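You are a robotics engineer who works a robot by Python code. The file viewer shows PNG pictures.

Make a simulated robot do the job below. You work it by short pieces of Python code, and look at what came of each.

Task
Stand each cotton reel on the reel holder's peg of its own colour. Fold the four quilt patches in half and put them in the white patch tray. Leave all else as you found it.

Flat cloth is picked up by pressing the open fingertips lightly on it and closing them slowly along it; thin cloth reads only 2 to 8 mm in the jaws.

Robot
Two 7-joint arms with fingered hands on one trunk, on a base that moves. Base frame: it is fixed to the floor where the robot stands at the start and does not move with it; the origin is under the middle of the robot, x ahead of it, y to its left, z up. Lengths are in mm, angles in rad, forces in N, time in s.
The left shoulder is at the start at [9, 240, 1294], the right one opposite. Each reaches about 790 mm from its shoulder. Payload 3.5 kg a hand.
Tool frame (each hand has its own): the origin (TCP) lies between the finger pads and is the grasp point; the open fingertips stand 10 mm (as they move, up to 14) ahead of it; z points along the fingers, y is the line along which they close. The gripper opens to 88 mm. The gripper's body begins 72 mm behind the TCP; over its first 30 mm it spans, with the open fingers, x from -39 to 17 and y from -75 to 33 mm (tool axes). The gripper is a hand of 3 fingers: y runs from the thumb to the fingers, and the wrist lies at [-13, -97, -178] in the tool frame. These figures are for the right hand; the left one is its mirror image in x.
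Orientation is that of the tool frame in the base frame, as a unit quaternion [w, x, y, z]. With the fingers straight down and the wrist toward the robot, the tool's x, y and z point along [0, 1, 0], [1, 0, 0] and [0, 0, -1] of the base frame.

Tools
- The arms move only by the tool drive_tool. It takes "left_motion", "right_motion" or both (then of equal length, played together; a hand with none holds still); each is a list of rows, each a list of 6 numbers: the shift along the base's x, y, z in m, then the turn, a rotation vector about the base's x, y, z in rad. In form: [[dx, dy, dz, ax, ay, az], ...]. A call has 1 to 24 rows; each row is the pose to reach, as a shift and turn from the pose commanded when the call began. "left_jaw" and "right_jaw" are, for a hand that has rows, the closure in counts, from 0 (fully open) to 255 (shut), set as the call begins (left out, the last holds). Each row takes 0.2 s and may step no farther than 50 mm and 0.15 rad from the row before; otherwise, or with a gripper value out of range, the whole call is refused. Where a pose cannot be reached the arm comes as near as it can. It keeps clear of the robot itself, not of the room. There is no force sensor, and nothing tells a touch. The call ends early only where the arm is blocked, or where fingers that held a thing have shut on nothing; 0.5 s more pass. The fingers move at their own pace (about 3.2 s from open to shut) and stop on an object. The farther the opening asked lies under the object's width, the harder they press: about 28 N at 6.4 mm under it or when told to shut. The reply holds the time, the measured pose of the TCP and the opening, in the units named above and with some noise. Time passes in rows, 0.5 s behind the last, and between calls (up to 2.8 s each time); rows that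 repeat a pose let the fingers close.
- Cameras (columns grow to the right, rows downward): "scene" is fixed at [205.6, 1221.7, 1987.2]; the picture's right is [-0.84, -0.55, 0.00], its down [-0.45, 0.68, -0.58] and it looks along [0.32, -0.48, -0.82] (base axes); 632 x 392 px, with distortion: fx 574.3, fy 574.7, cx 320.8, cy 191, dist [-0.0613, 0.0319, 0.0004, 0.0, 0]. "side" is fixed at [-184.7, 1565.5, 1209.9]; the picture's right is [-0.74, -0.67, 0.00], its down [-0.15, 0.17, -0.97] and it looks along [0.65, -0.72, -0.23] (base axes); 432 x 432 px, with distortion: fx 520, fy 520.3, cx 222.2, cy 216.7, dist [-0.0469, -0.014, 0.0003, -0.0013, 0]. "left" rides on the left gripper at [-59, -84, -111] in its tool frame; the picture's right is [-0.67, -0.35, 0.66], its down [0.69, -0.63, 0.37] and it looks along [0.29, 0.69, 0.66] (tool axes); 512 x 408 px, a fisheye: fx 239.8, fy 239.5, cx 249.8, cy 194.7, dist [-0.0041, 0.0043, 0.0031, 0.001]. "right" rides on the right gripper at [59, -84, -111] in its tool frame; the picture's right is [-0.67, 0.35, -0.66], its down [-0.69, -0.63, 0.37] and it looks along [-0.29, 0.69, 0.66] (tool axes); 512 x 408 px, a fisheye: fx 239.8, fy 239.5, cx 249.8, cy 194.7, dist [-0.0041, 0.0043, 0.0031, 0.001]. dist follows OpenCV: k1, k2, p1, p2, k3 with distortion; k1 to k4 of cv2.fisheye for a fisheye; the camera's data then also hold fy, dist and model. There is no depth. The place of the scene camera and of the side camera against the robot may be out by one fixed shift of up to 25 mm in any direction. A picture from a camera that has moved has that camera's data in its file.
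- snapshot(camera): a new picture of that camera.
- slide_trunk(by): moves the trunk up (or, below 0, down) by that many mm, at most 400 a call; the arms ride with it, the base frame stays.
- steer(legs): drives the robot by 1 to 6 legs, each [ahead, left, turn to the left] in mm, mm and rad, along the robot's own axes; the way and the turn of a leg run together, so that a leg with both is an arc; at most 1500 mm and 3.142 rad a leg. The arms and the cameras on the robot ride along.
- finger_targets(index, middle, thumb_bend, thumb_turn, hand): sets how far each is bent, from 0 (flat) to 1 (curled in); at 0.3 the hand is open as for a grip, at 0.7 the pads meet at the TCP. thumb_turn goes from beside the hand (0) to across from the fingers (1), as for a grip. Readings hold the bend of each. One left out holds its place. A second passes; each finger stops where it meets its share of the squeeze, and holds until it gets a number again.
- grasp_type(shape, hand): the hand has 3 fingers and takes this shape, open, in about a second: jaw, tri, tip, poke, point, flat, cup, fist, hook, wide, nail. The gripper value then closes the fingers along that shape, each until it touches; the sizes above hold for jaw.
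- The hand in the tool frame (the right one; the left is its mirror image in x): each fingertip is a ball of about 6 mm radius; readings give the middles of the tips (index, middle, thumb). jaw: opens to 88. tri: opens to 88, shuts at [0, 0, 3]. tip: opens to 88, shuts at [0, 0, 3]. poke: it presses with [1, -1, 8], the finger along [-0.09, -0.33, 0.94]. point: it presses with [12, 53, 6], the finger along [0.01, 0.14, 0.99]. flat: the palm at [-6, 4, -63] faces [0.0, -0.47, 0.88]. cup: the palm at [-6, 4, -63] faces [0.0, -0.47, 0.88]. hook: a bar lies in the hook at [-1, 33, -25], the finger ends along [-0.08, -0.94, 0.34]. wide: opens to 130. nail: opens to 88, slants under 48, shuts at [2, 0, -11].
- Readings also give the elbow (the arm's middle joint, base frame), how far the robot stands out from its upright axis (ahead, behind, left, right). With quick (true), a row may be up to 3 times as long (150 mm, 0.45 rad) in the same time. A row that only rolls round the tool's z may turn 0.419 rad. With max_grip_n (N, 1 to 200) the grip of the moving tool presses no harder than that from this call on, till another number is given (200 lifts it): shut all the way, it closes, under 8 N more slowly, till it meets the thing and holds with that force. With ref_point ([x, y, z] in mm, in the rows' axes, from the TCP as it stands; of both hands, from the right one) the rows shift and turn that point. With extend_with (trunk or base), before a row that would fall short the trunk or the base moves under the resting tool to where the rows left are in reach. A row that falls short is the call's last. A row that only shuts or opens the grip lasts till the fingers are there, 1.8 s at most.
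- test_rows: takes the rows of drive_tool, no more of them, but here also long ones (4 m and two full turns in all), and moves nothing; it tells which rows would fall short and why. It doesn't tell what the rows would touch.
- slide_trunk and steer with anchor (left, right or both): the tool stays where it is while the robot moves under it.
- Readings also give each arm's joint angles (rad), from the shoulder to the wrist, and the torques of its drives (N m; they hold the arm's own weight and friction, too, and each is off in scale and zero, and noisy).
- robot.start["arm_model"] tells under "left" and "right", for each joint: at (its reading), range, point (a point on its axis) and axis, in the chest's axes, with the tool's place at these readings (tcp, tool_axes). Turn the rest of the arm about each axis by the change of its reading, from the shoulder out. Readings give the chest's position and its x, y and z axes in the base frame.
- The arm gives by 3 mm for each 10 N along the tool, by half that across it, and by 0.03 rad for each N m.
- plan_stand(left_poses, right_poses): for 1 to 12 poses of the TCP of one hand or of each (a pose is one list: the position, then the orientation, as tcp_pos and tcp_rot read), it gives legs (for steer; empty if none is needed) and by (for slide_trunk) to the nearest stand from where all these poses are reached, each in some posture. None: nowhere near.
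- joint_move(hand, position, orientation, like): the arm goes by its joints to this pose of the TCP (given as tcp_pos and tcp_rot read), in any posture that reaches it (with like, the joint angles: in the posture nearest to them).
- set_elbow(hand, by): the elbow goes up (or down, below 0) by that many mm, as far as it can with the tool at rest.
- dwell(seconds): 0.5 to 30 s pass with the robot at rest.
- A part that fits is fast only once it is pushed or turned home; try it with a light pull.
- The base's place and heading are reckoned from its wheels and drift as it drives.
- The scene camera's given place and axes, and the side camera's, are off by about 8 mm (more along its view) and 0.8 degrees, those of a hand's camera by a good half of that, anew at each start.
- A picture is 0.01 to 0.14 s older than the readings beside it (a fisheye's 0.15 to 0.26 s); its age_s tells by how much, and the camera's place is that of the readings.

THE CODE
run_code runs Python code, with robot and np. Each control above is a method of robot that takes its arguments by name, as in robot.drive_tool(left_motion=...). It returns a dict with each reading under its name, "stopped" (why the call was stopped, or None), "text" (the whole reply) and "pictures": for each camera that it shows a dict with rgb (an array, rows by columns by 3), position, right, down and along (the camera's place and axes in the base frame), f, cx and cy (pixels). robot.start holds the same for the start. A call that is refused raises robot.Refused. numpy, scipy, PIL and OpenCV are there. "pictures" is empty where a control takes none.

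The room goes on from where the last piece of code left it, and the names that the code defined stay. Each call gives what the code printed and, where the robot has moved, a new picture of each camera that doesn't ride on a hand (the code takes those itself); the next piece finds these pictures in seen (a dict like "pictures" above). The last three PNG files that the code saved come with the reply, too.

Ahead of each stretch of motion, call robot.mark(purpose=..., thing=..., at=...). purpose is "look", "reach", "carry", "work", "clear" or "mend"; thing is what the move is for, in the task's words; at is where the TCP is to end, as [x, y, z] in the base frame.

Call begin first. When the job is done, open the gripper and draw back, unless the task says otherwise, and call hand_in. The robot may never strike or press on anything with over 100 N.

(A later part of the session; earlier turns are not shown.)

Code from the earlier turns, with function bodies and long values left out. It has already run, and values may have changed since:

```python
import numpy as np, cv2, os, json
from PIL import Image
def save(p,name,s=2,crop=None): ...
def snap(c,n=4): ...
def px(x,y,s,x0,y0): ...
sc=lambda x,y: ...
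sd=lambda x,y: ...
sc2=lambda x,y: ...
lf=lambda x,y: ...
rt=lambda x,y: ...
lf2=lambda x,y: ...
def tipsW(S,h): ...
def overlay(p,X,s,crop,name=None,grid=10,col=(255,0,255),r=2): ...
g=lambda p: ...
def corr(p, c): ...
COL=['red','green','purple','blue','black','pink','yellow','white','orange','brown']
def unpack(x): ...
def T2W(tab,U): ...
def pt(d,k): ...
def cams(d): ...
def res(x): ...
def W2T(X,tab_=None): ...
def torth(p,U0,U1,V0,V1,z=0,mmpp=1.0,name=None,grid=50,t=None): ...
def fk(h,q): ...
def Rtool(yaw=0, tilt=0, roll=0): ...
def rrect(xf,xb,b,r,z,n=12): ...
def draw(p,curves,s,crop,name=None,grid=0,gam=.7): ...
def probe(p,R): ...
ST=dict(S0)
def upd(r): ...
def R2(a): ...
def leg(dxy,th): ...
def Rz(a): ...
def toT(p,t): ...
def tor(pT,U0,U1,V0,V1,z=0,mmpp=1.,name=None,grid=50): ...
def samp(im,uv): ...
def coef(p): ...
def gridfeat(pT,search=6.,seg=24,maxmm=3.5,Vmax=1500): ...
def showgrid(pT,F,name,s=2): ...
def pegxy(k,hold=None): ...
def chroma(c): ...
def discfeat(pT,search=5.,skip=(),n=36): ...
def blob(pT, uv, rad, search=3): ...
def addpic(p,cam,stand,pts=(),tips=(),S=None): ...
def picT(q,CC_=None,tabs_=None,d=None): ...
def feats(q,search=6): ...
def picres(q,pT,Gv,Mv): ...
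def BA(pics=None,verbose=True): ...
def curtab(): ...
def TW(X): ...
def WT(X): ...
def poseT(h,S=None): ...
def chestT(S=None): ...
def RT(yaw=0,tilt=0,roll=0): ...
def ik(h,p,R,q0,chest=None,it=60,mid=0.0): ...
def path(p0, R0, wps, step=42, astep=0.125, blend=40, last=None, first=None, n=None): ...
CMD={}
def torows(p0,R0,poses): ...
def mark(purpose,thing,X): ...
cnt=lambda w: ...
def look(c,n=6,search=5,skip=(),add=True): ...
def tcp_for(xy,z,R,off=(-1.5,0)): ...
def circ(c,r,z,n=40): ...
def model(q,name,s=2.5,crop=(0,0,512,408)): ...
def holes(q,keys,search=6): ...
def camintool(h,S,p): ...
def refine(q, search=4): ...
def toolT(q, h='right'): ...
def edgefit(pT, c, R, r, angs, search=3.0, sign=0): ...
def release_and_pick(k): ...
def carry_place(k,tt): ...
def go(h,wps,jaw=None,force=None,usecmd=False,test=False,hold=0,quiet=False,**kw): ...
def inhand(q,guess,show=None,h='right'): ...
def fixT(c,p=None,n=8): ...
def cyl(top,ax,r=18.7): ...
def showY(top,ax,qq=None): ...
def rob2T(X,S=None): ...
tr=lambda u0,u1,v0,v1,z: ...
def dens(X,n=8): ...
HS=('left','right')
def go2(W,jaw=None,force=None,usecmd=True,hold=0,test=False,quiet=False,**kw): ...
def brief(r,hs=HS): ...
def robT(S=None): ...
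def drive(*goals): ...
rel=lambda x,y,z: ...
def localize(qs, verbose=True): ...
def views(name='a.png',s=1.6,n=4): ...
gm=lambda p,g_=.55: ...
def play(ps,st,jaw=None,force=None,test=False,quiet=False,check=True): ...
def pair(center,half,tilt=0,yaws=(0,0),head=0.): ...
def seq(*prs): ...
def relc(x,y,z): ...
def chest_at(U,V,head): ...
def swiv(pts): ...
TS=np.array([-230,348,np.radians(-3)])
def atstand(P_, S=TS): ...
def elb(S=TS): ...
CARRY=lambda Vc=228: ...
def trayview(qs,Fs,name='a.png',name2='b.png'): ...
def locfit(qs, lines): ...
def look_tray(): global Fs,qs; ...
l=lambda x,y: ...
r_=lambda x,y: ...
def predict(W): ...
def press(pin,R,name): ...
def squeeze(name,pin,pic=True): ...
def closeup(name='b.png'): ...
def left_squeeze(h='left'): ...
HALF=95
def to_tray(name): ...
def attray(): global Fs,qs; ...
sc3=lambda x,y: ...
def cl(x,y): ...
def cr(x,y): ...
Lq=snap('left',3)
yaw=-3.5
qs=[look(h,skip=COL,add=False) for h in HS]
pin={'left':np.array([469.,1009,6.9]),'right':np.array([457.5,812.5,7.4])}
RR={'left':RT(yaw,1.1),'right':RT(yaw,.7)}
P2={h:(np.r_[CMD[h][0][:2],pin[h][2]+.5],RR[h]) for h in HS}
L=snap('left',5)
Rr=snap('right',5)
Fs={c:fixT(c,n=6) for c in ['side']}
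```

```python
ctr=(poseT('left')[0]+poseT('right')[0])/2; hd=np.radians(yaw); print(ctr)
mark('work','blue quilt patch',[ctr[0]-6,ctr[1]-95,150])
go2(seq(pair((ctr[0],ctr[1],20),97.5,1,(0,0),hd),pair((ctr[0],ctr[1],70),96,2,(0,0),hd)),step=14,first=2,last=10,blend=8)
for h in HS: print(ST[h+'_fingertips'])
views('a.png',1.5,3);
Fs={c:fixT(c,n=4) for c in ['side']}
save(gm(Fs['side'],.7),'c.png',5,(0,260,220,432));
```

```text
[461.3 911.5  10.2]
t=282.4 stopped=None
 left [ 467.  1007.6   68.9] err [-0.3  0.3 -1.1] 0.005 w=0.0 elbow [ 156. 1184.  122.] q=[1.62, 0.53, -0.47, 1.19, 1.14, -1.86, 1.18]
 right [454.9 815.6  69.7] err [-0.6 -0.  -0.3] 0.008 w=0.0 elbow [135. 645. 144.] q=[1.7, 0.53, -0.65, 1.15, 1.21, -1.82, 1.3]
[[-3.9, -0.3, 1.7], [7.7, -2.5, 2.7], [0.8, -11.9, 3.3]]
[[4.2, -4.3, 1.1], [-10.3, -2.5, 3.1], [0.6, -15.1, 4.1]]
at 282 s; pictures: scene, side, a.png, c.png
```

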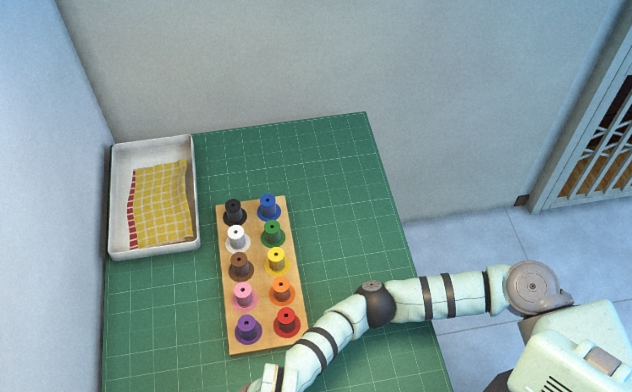

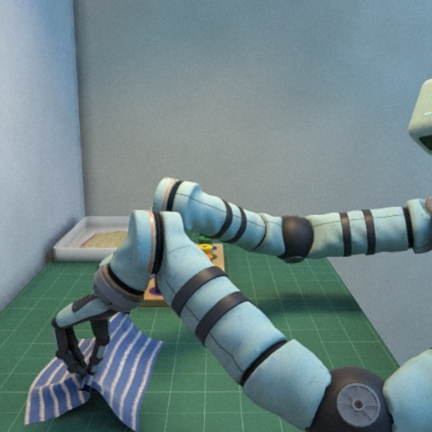

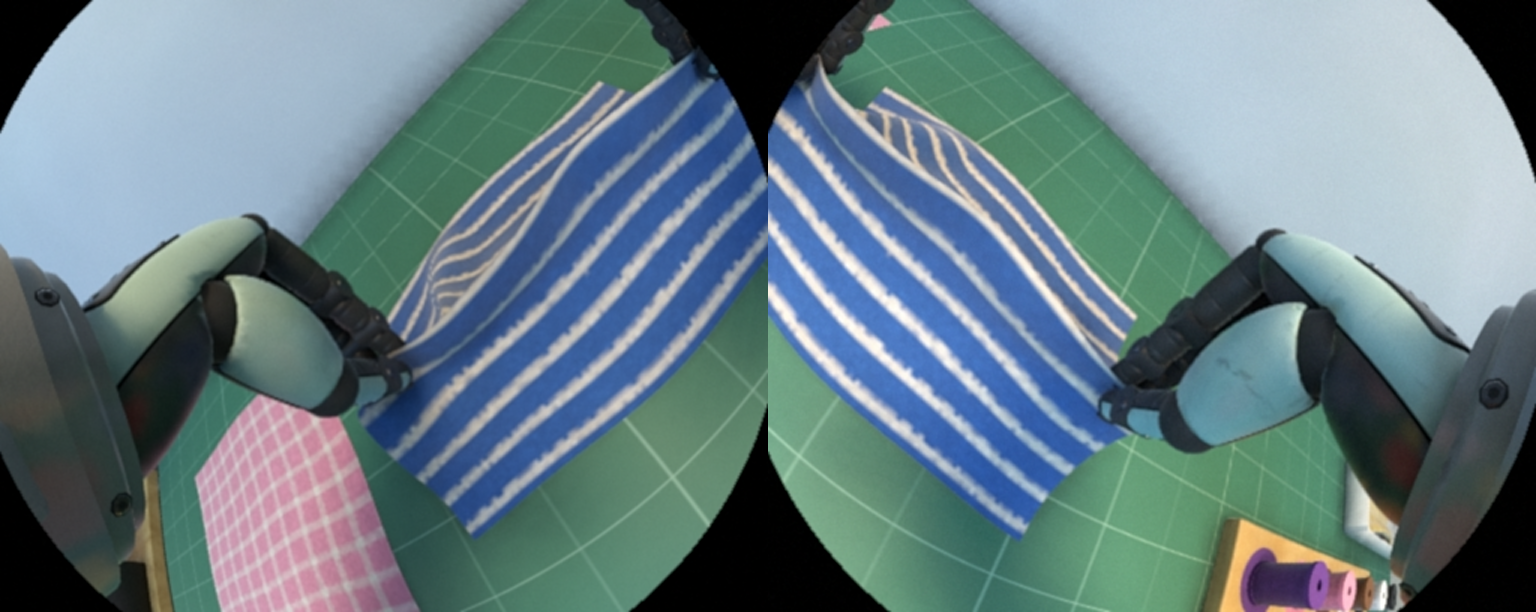

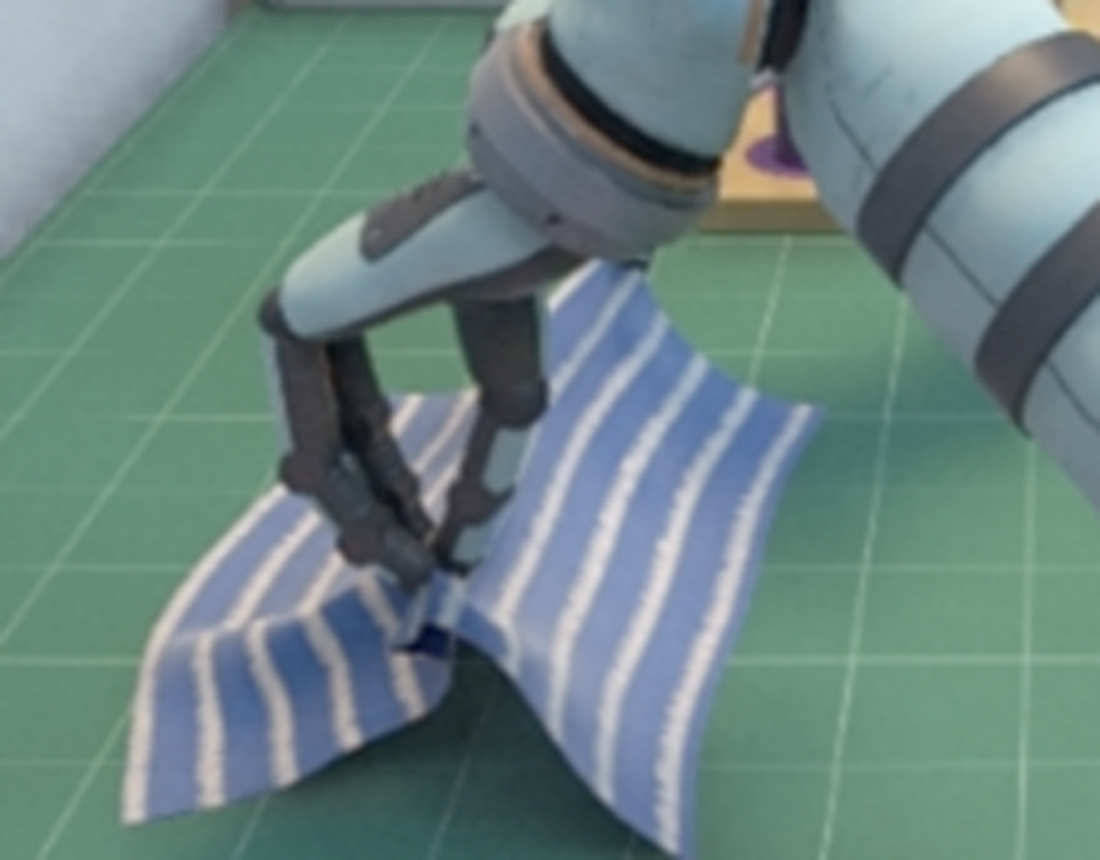

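```python
mark('carry','blue quilt patch',[545,135,35])
print(TS)
W=seq(pair((ctr[0]+8,ctr[1]-4,165),HALF,12,(-3,0),hd),atstand(pair((632,228,226),HALF,40,(-15,0))))
go2(W,step=30,first=12,last=10,blend=40); e=elb(); print(e,ST['stands out'])
for h in HS: print(ST[h+'_fingertips'])
views('a.png',1.5,3);
Fs={c:fixT(c,n=4) for c in ['side']}
save(gm(Fs['side'],.7),'c.png',5,(0,150,220,380));
```

```text
[-230.   348.    -0.1]
t=285.7 stopped=None
 left [563.  910.  223.9] err [-0.4  0.3 -2.1] 0.009 w=0.0 elbow [ 163. 1124.  190.] q=[1.88, 0.41, -0.57, 0.85, 0.62, -0.96, 0.83]
 right [564.8 719.4 224.6] err [ 0.2 -0.4 -1.4] 0.005 w=0.0 elbow [129. 603. 186.] q=[1.78, 0.7, -0.62, 1.0, 0.73, -1.0, 0.88]
{'left': array([233., 540., 190.]), 'right': array([196.,  19., 186.])} [880.0, 260.0, 300.0, 380.0]
[[-3.9, -0.3, 1.7], [7.7, -2.5, 2.7], [0.8, -11.9, 3.3]]
[[4.2, -4.3, 1.1], [-10.0, -2.5, 2.5], [0.6, -15.1, 4.1]]
at 286 s; pictures: scene, side, a.png, c.png
```

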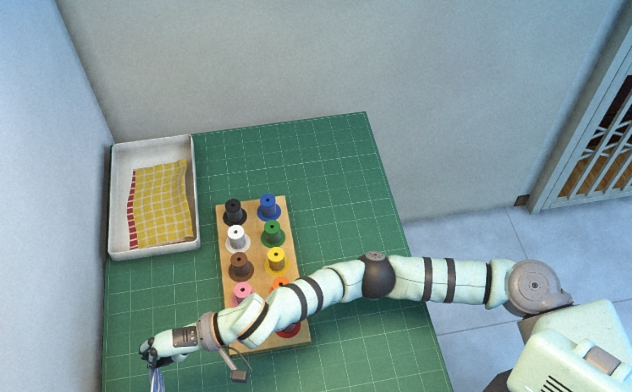

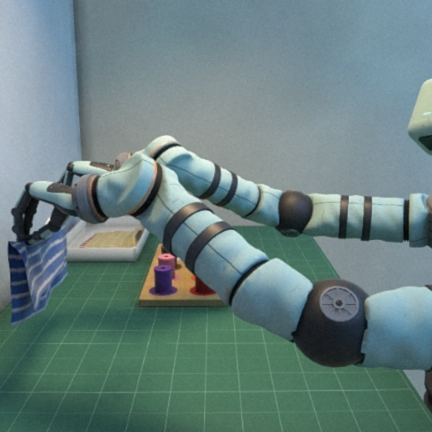

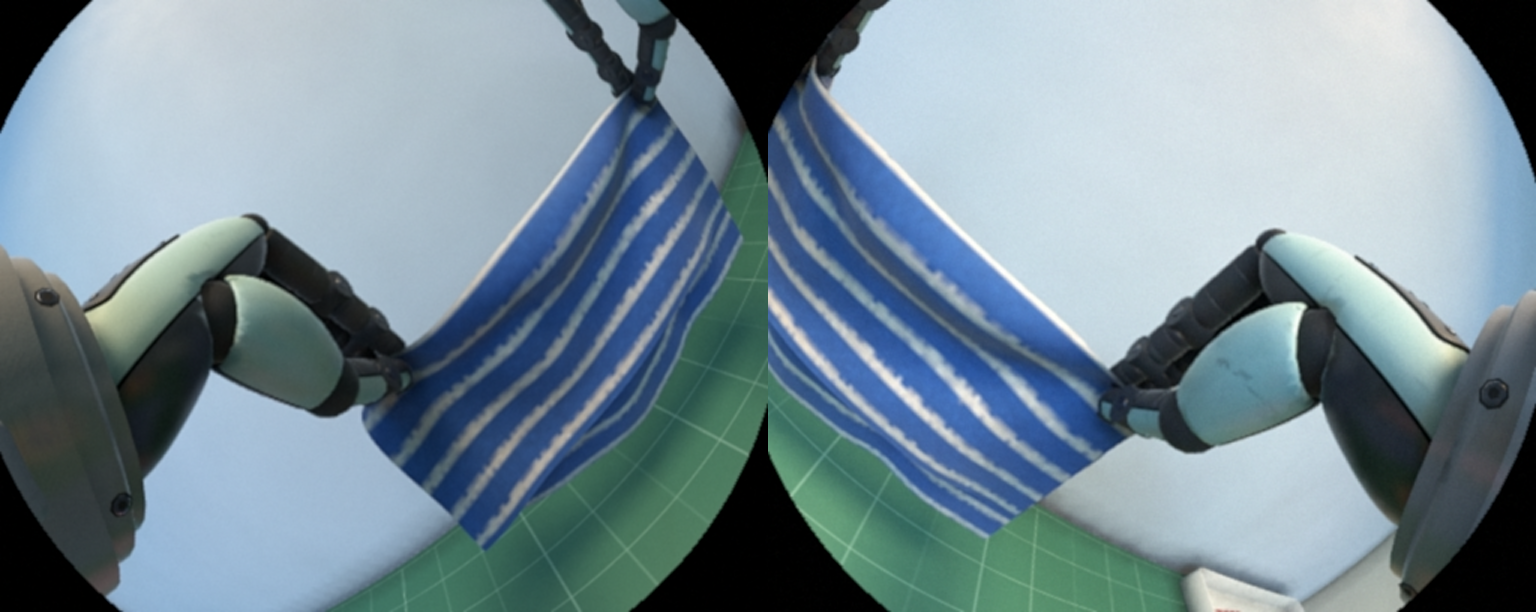

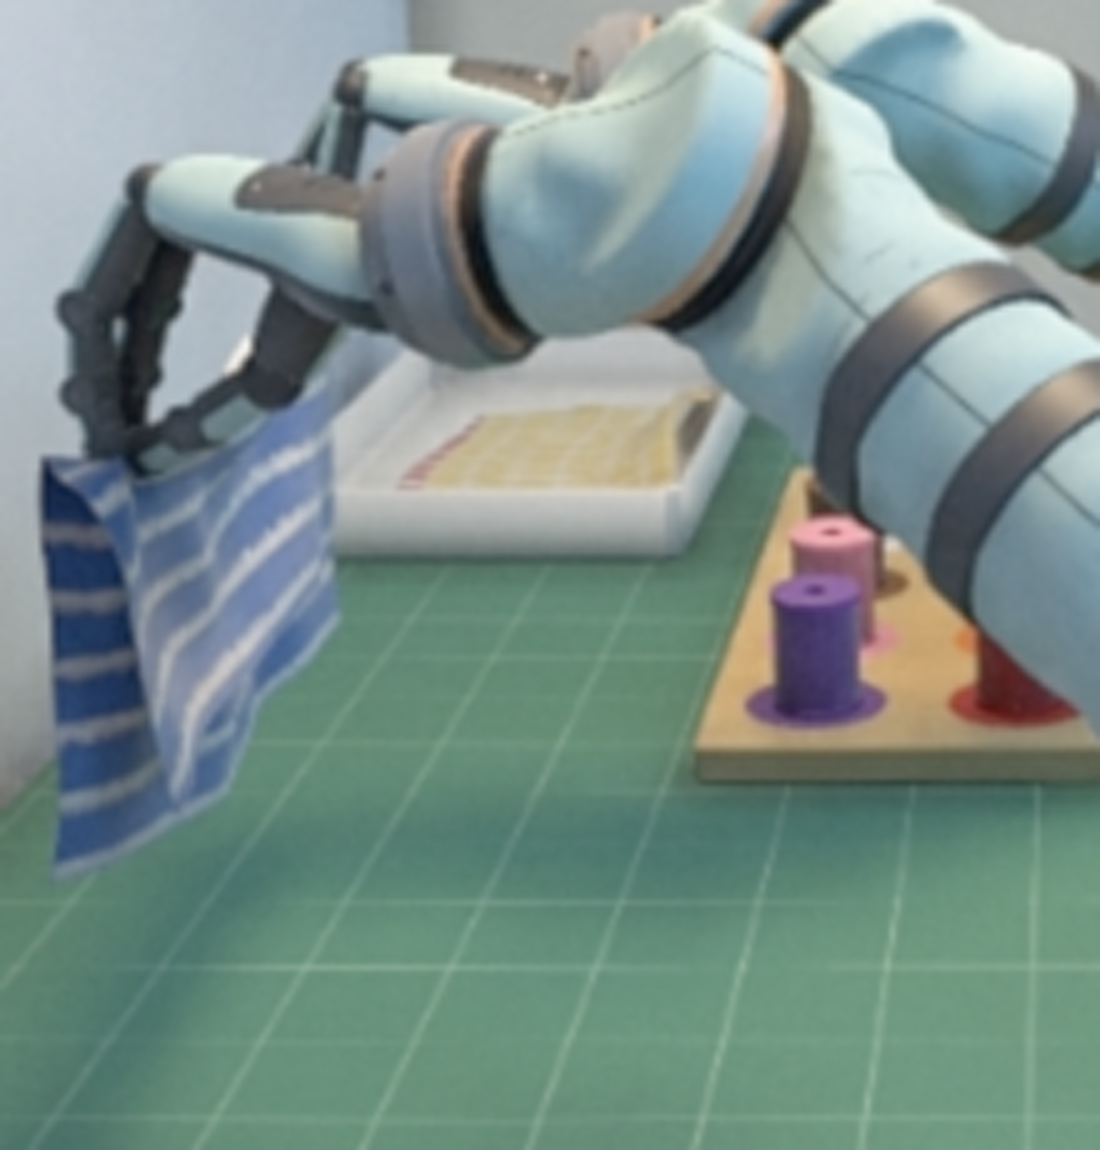

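```python
mark('carry','blue quilt patch',[632,133,226])
drive((-231,356,-2.8))
attray()
```

```text
robot at [-230.7  343.5] -3.49
t=290.0 stopped=None
 left [629.5 312.5 224. ] w=0.0 elbow [233. 532. 190.] q=[1.88, 0.41, -0.57, 0.85, 0.62, -0.96, 0.83]
 right [628.8 122.3 224.7] w=0.0 elbow [192.  11. 186.] q=[1.78, 0.7, -0.62, 1.0, 0.73, -1.0, 0.88]
at 290 s; pictures: scene, side, a.png, b.png
```

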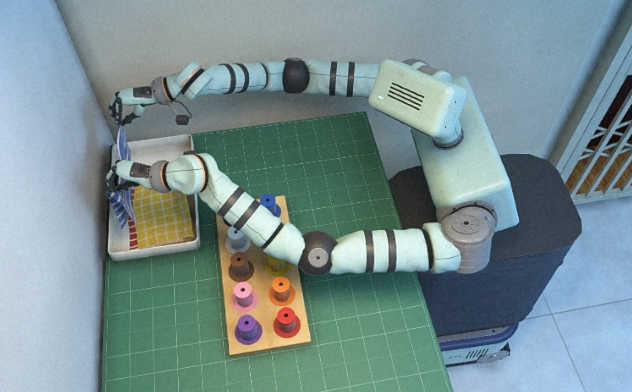

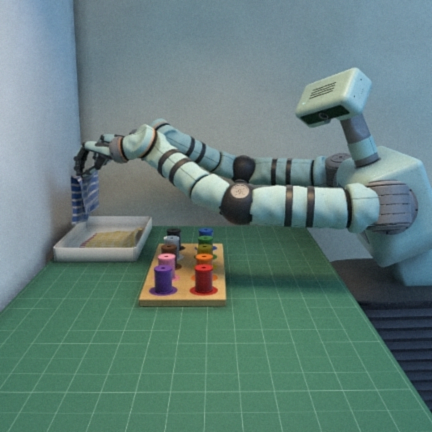

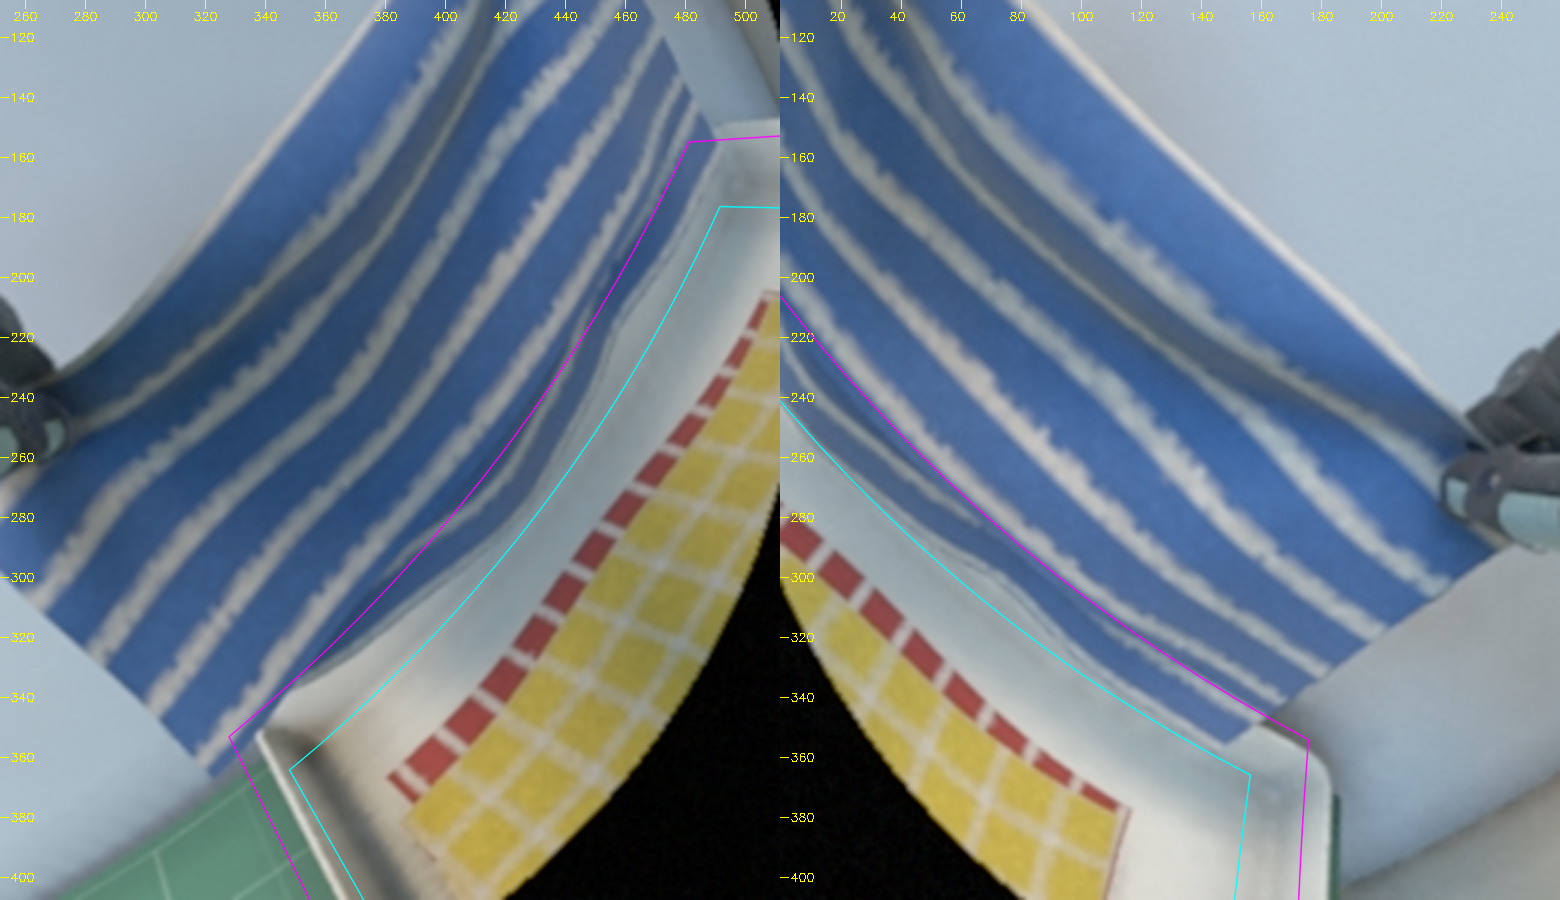

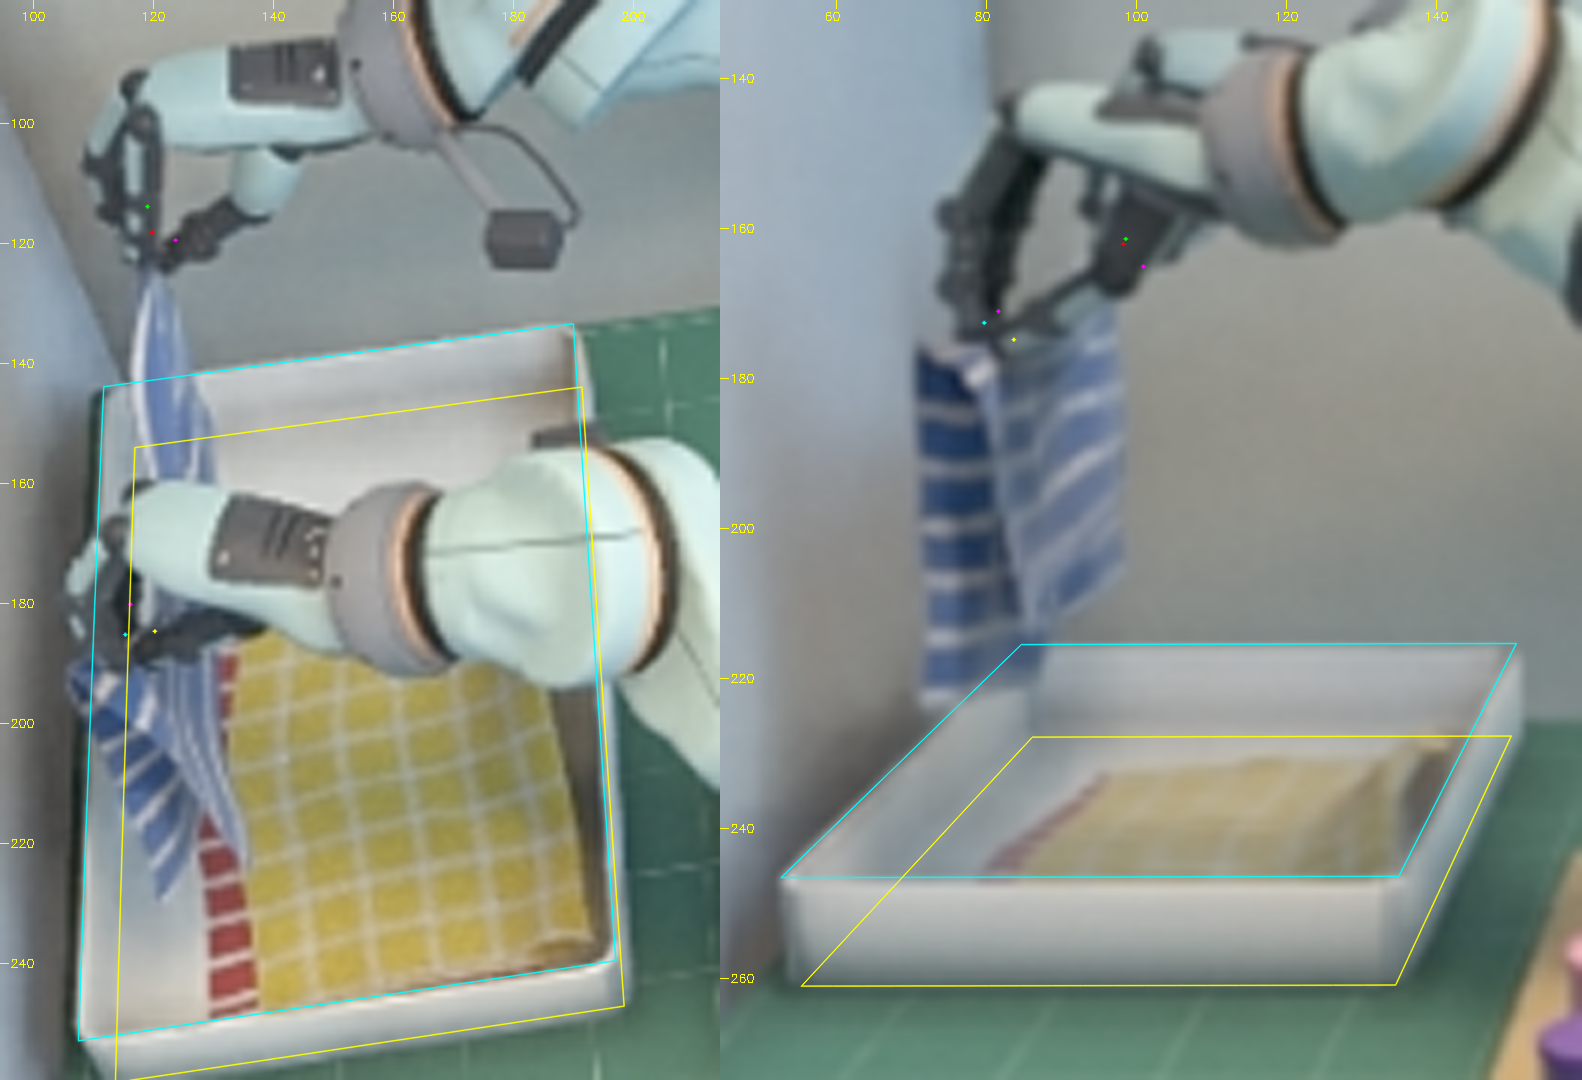

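```python
locfit(qs,[(0,(337.5,352.5),1,371,42),(0,(364.2,406.5),1,371,42),(0,(380.5,366.8),0,655,7),(0,(380.5,366.8),1,346,7),(0,(506.5,204.2),0,649,7),(1,(116.2,376.8),0,649,7),(1,(116.2,376.8),1,102.5,7),(1,(183.8,374.2),1,37,42),(1,(183.2,404.2),1,37,42)])
trayview(qs,Fs)
for h in HS: print(h,poseT(h)[0].round(1),WT(ST[h+'_elbow']).round(0))
pl,pr=[picT(q) for q in qs]
# hem corners from the fixed cameras
def sc(x,y): return (95+x/6-.5,80+y/6-.5)
def sd(x,y): return (45+(x-720)/7.5-.5,130+y/7.5-.5)
print('far-left corner',tri([(Fs['scene'],sc(162,902)),(Fs['side'],sd(922,708))]))
print('near-left corner',tri([(pl,(252+215/3-.5,108+780/3-.5)),(Fs['side'],sd(1035,650))]))
print('far-right corner',tri([(pl,(252+718/3-.5,108+142/3-.5)),(pr,((1225-780)/3-.5,108+745/3-.5))]))
```

```text
moved [1.1 4.8 7.5] res [ 0.8  2.7 -0.1  1.4 -0.5  0.6 -0.1 -2.3 -2.6] robot [-229.5  348.3   -3.1]
left [630.8 323.8 224. ] [233. 540. 190.]
right [631.5 133.5 224.7] [196.  19. 186.]
far-left corner (array([652.3, 348.9,  94.5]), [[-0.2, 0.1], [0.2, 0.0]])
near-left corner (array([611.1, 361.7, 118.2]), [[0.8, 0.9], [-0.3, -0.3]])
far-right corner (array([634.1, 112.3,  94.4]), [[-0.2, -0.1], [-0.1, 0.2]])
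at 290 s; pictures: a.png, b.png
```

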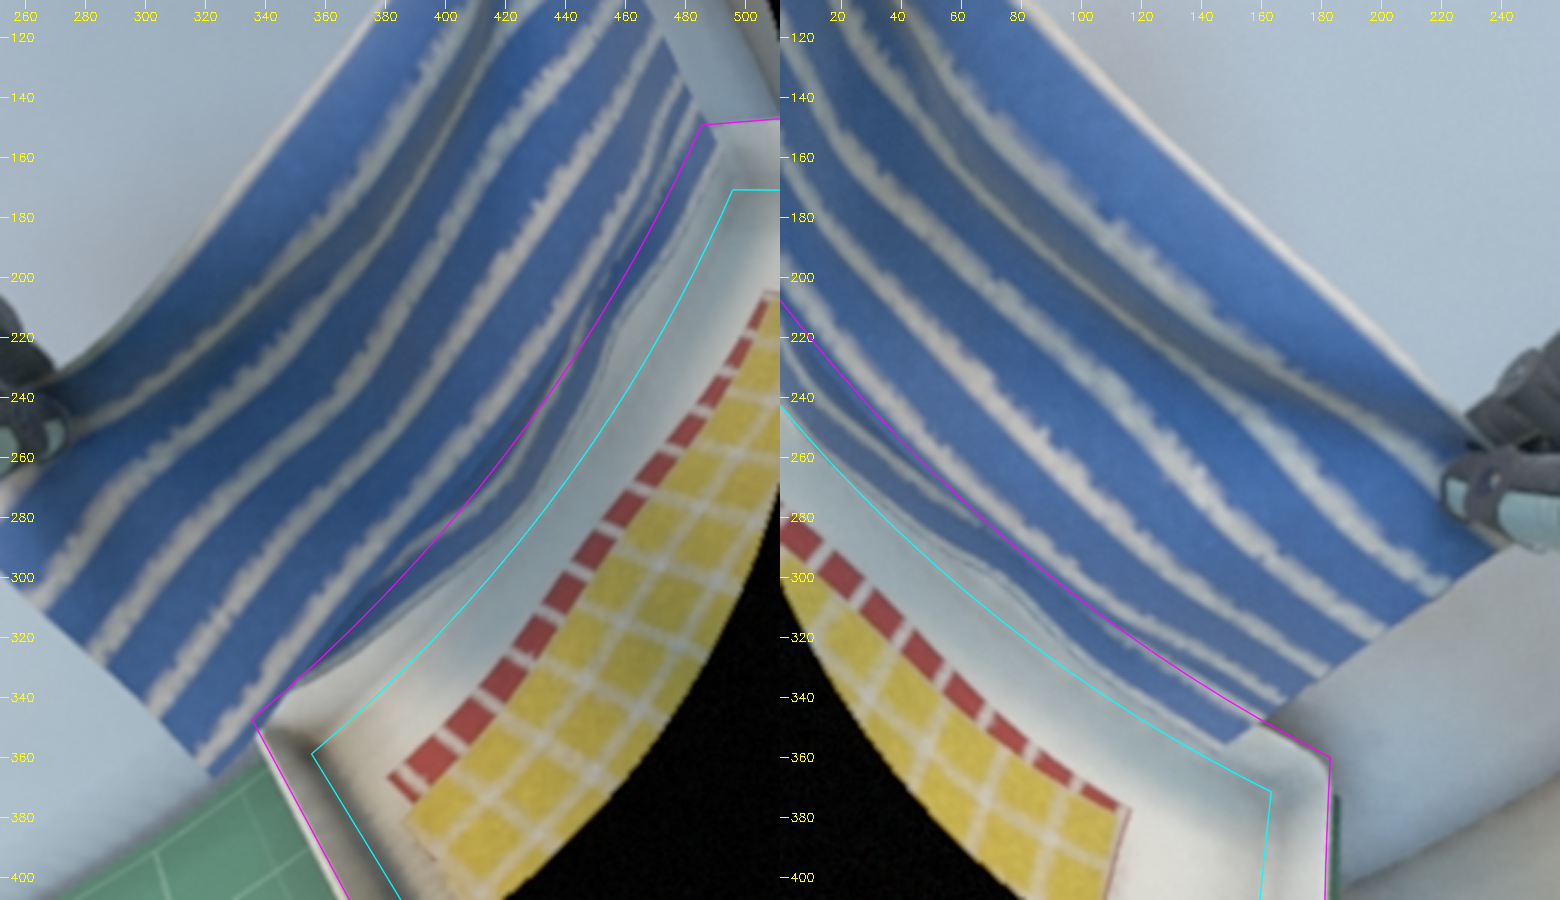

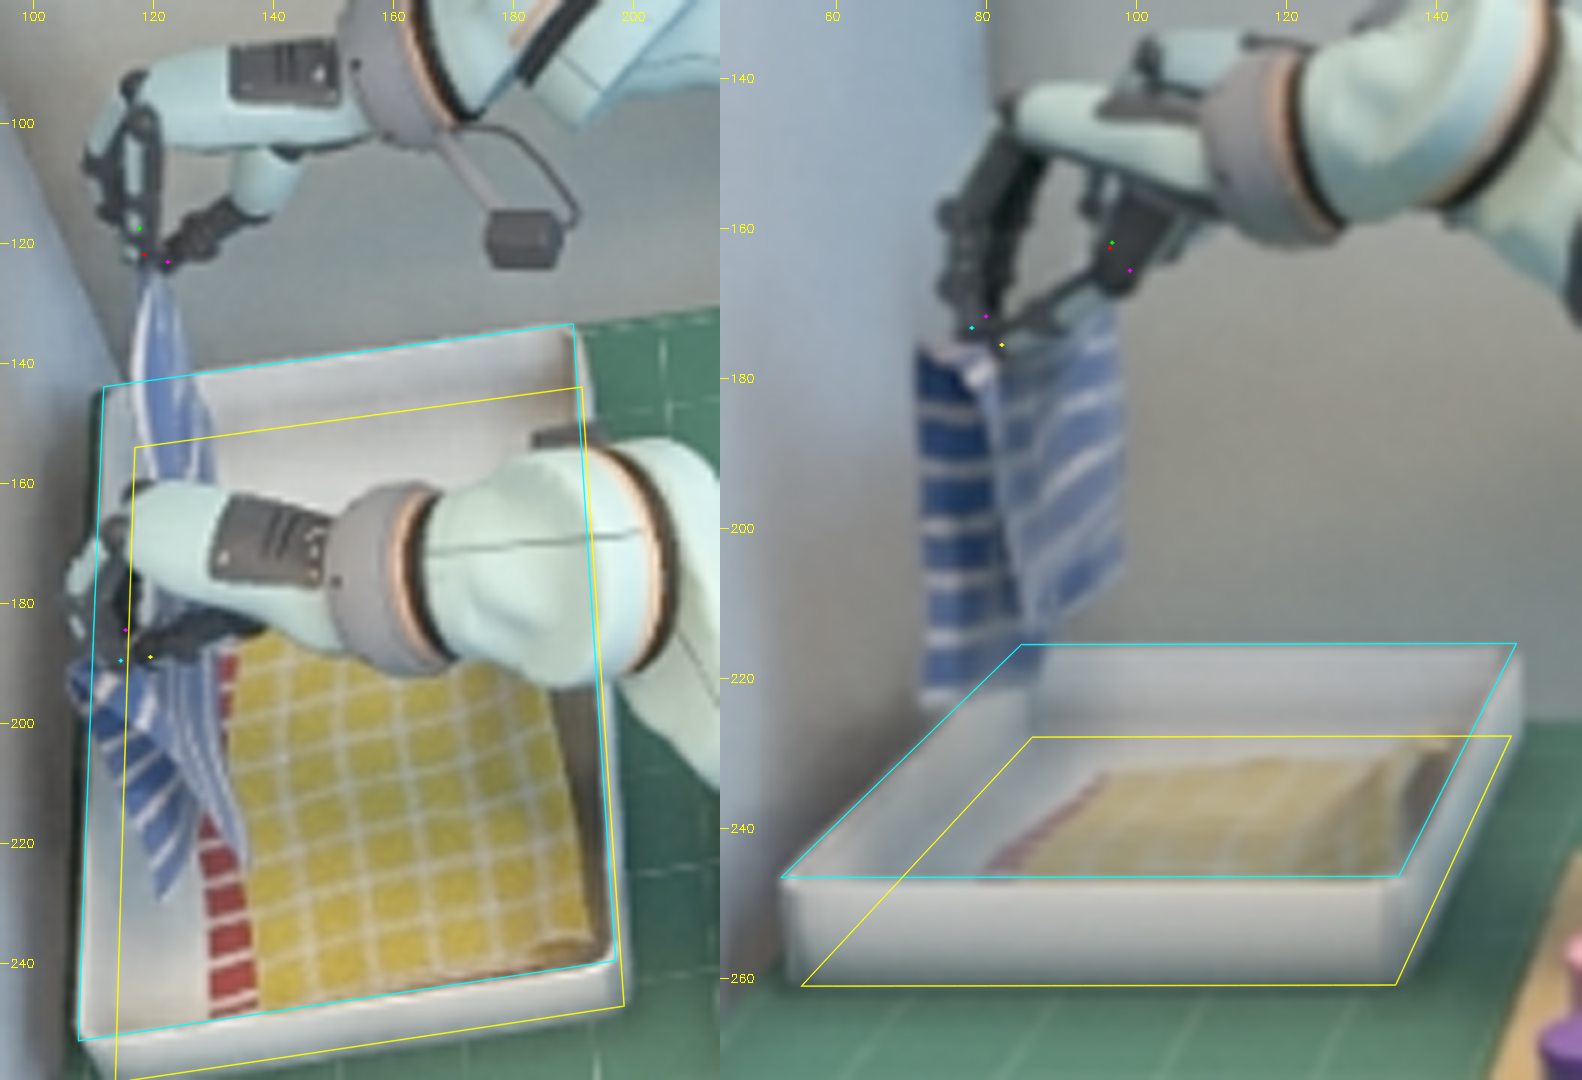

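```python
Rr=snap('right',10); Fs={c:fixT(c,n=12) for c in ['scene','side']}
Image.fromarray(np.hstack([save(gm(Lq,1.),None,8,(385,85,485,165)),save(gm(Rr,1.),None,10,(70,344,150,408))])).save('a.png')
im=save(gm(Fs['side'],1.0),None,20,(85,218,150,245))
Image.fromarray(im).save('b.png')
print(proj(Fs['side'],np.array([[u,101,8.] for u in (647,619,591,563,536)])))
```

```text
[[ 97.  231.3]
 [106.3 231.3]
 [115.5 231.3]
 [124.8 231.3]
 [133.8 231.2]]
at 290 s; pictures: a.png, b.png
```

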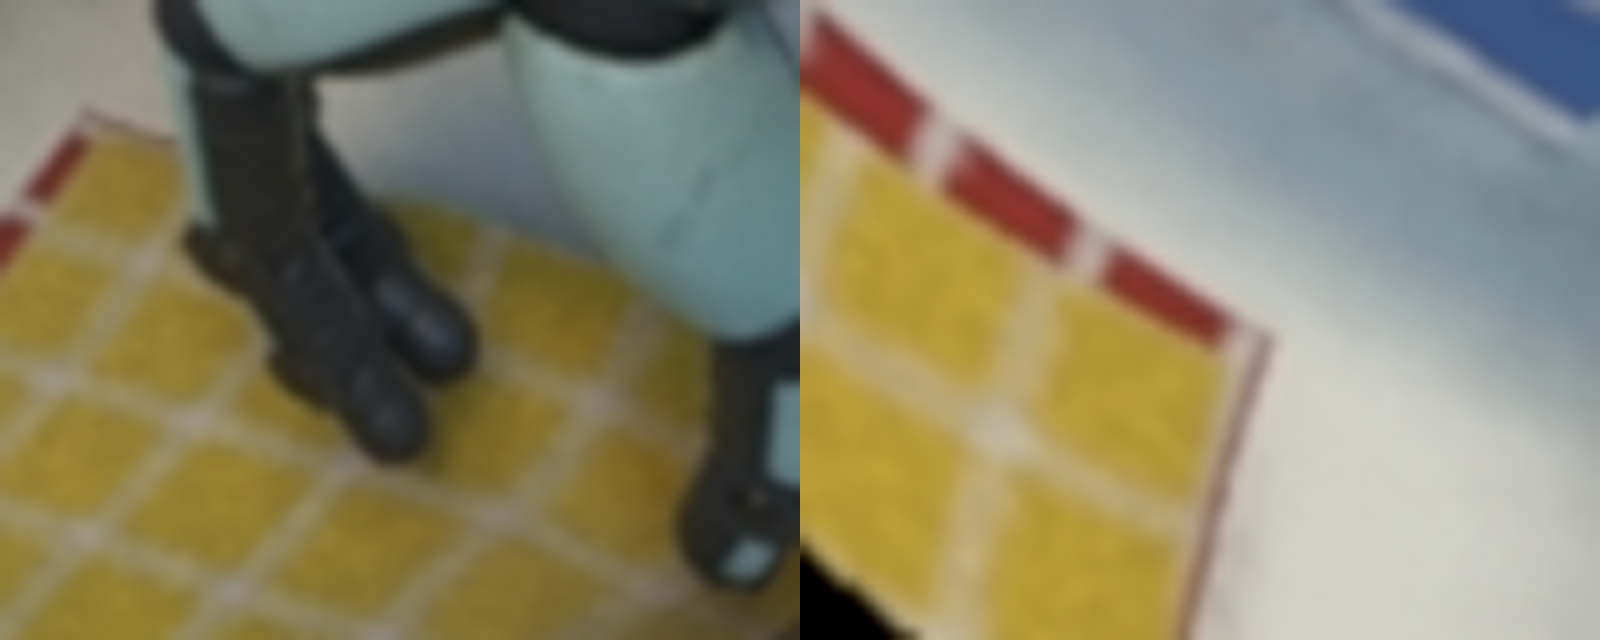

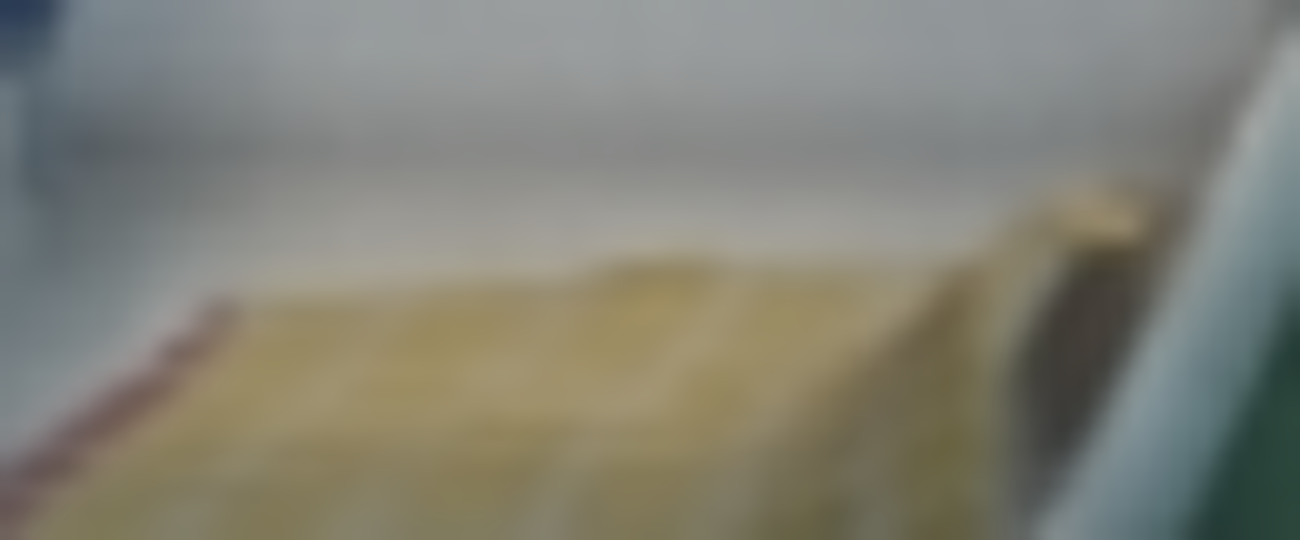

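```python
def camat(q,h,p,R):
    pT=picT(q); p0,R0=poseT(h,q['S']); D=R@R0.T; o=dict(pT)
    o['position']=p+D@(np.array(pT['position'])-p0)
    for k in ['right','down','along']: o[k]=D@np.array(pT[k])
    return o
X=np.array([[u,100,8.] for u in (619,591,563,536)])
for c,t in [((655,217,150),35),((640,217,160),30),((620,217,165),25),((600,217,175),20),((650,217,125),33)]:
    P_=pair(c,HALF,t,(-13,0)); print(c,t)
    for i,h in enumerate(HS): print('  ',h,proj(camat(qs[i],h,*P_[h]),X).round(0).tolist())
    try: print('  ',robot.test_rows(**{h+'_motion':torows(*poseT(h),[P_[h]]) for h in HS})['text'].split('\n')[0])
    except Exception as e: print(e)
```

```text
(655, 217, 150) 35
   left [[523.0, 162.0], [549.0, 164.0], [578.0, 167.0], [610.0, 170.0]]
   right [[135.0, 387.0], [128.0, 416.0], [121.0, 450.0], [113.0, 486.0]]
   every row is in reach
(640, 217, 160) 30
   left [[503.0, 163.0], [526.0, 167.0], [551.0, 172.0], [578.0, 177.0]]
   right [[136.0, 363.0], [127.0, 389.0], [119.0, 418.0], [110.0, 448.0]]
   every row is in reach
(620, 217, 165) 25
   left [[479.0, 158.0], [500.0, 163.0], [523.0, 168.0], [546.0, 174.0]]
   right [[143.0, 337.0], [134.0, 360.0], [125.0, 385.0], [115.0, 411.0]]
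   every row is in reach
(600, 217, 175) 20
   left [[458.0, 154.0], [477.0, 159.0], [497.0, 165.0], [518.0, 171.0]]
   right [[149.0, 314.0], [140.0, 334.0], [131.0, 356.0], [121.0, 379.0]]
   every row is in reach
(650, 217, 125) 33
   left [[509.0, 140.0], [535.0, 141.0], [564.0, 143.0], [597.0, 145.0]]
   right [[152.0, 370.0], [145.0, 402.0], [138.0, 437.0], [131.0, 475.0]]
   every row is in reach
at 290 s; pictures: scene, side
```

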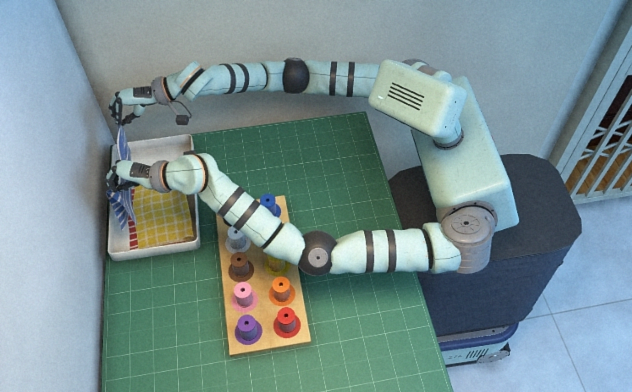

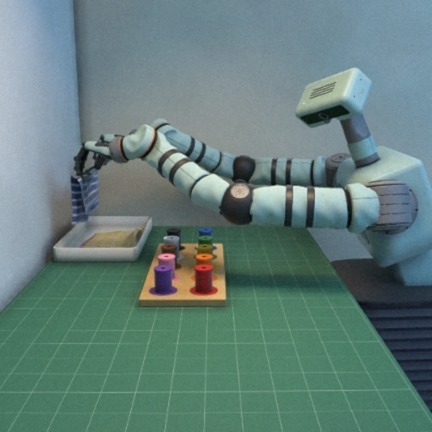

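```python
Vc=217
mark('carry','blue quilt patch',[636,Vc-HALF,154])
go2(seq(pair((636,Vc,154),HALF,25,(-13,0))),step=20,first=8,last=6)
print(elb())
qs=[look(h,n=12,skip=COL,add=False) for h in HS]
Image.fromarray(np.hstack([save(q['p'],None,1.5) for q in qs])).save('a.png')
Image.fromarray(np.hstack([save(gm(qs[0]['p'],1.),None,8,(430,110,512,210)),save(gm(qs[1]['p'],1.),None,8,(80,308,180,408))])).save('b.png')
Image.fromarray(np.hstack([tor(picT(q),530,690,70,380,8,.4) for q in qs]).astype(np.uint8)).save('c.png')
```

```text
t=292.1 stopped=None
 left [637.8 310.9 154.4] err [ 1.8 -1.1  0.4] 0.003 w=0.0 elbow [206. 457. 245.] q=[2.12, 0.18, -0.51, 0.13, 0.76, -0.81, 0.51]
 right [636.  121.5 154. ] err [-0.  -0.5 -0. ] 0.002 w=0.0 elbow [203.  43. 188.] q=[1.82, 0.62, -0.61, 0.76, 0.94, -1.08, 0.69]
{'left': array([206., 457., 245.]), 'right': array([203.,  43., 188.])}
at 293 s; pictures: scene, side, a.png, b.png, c.png
```

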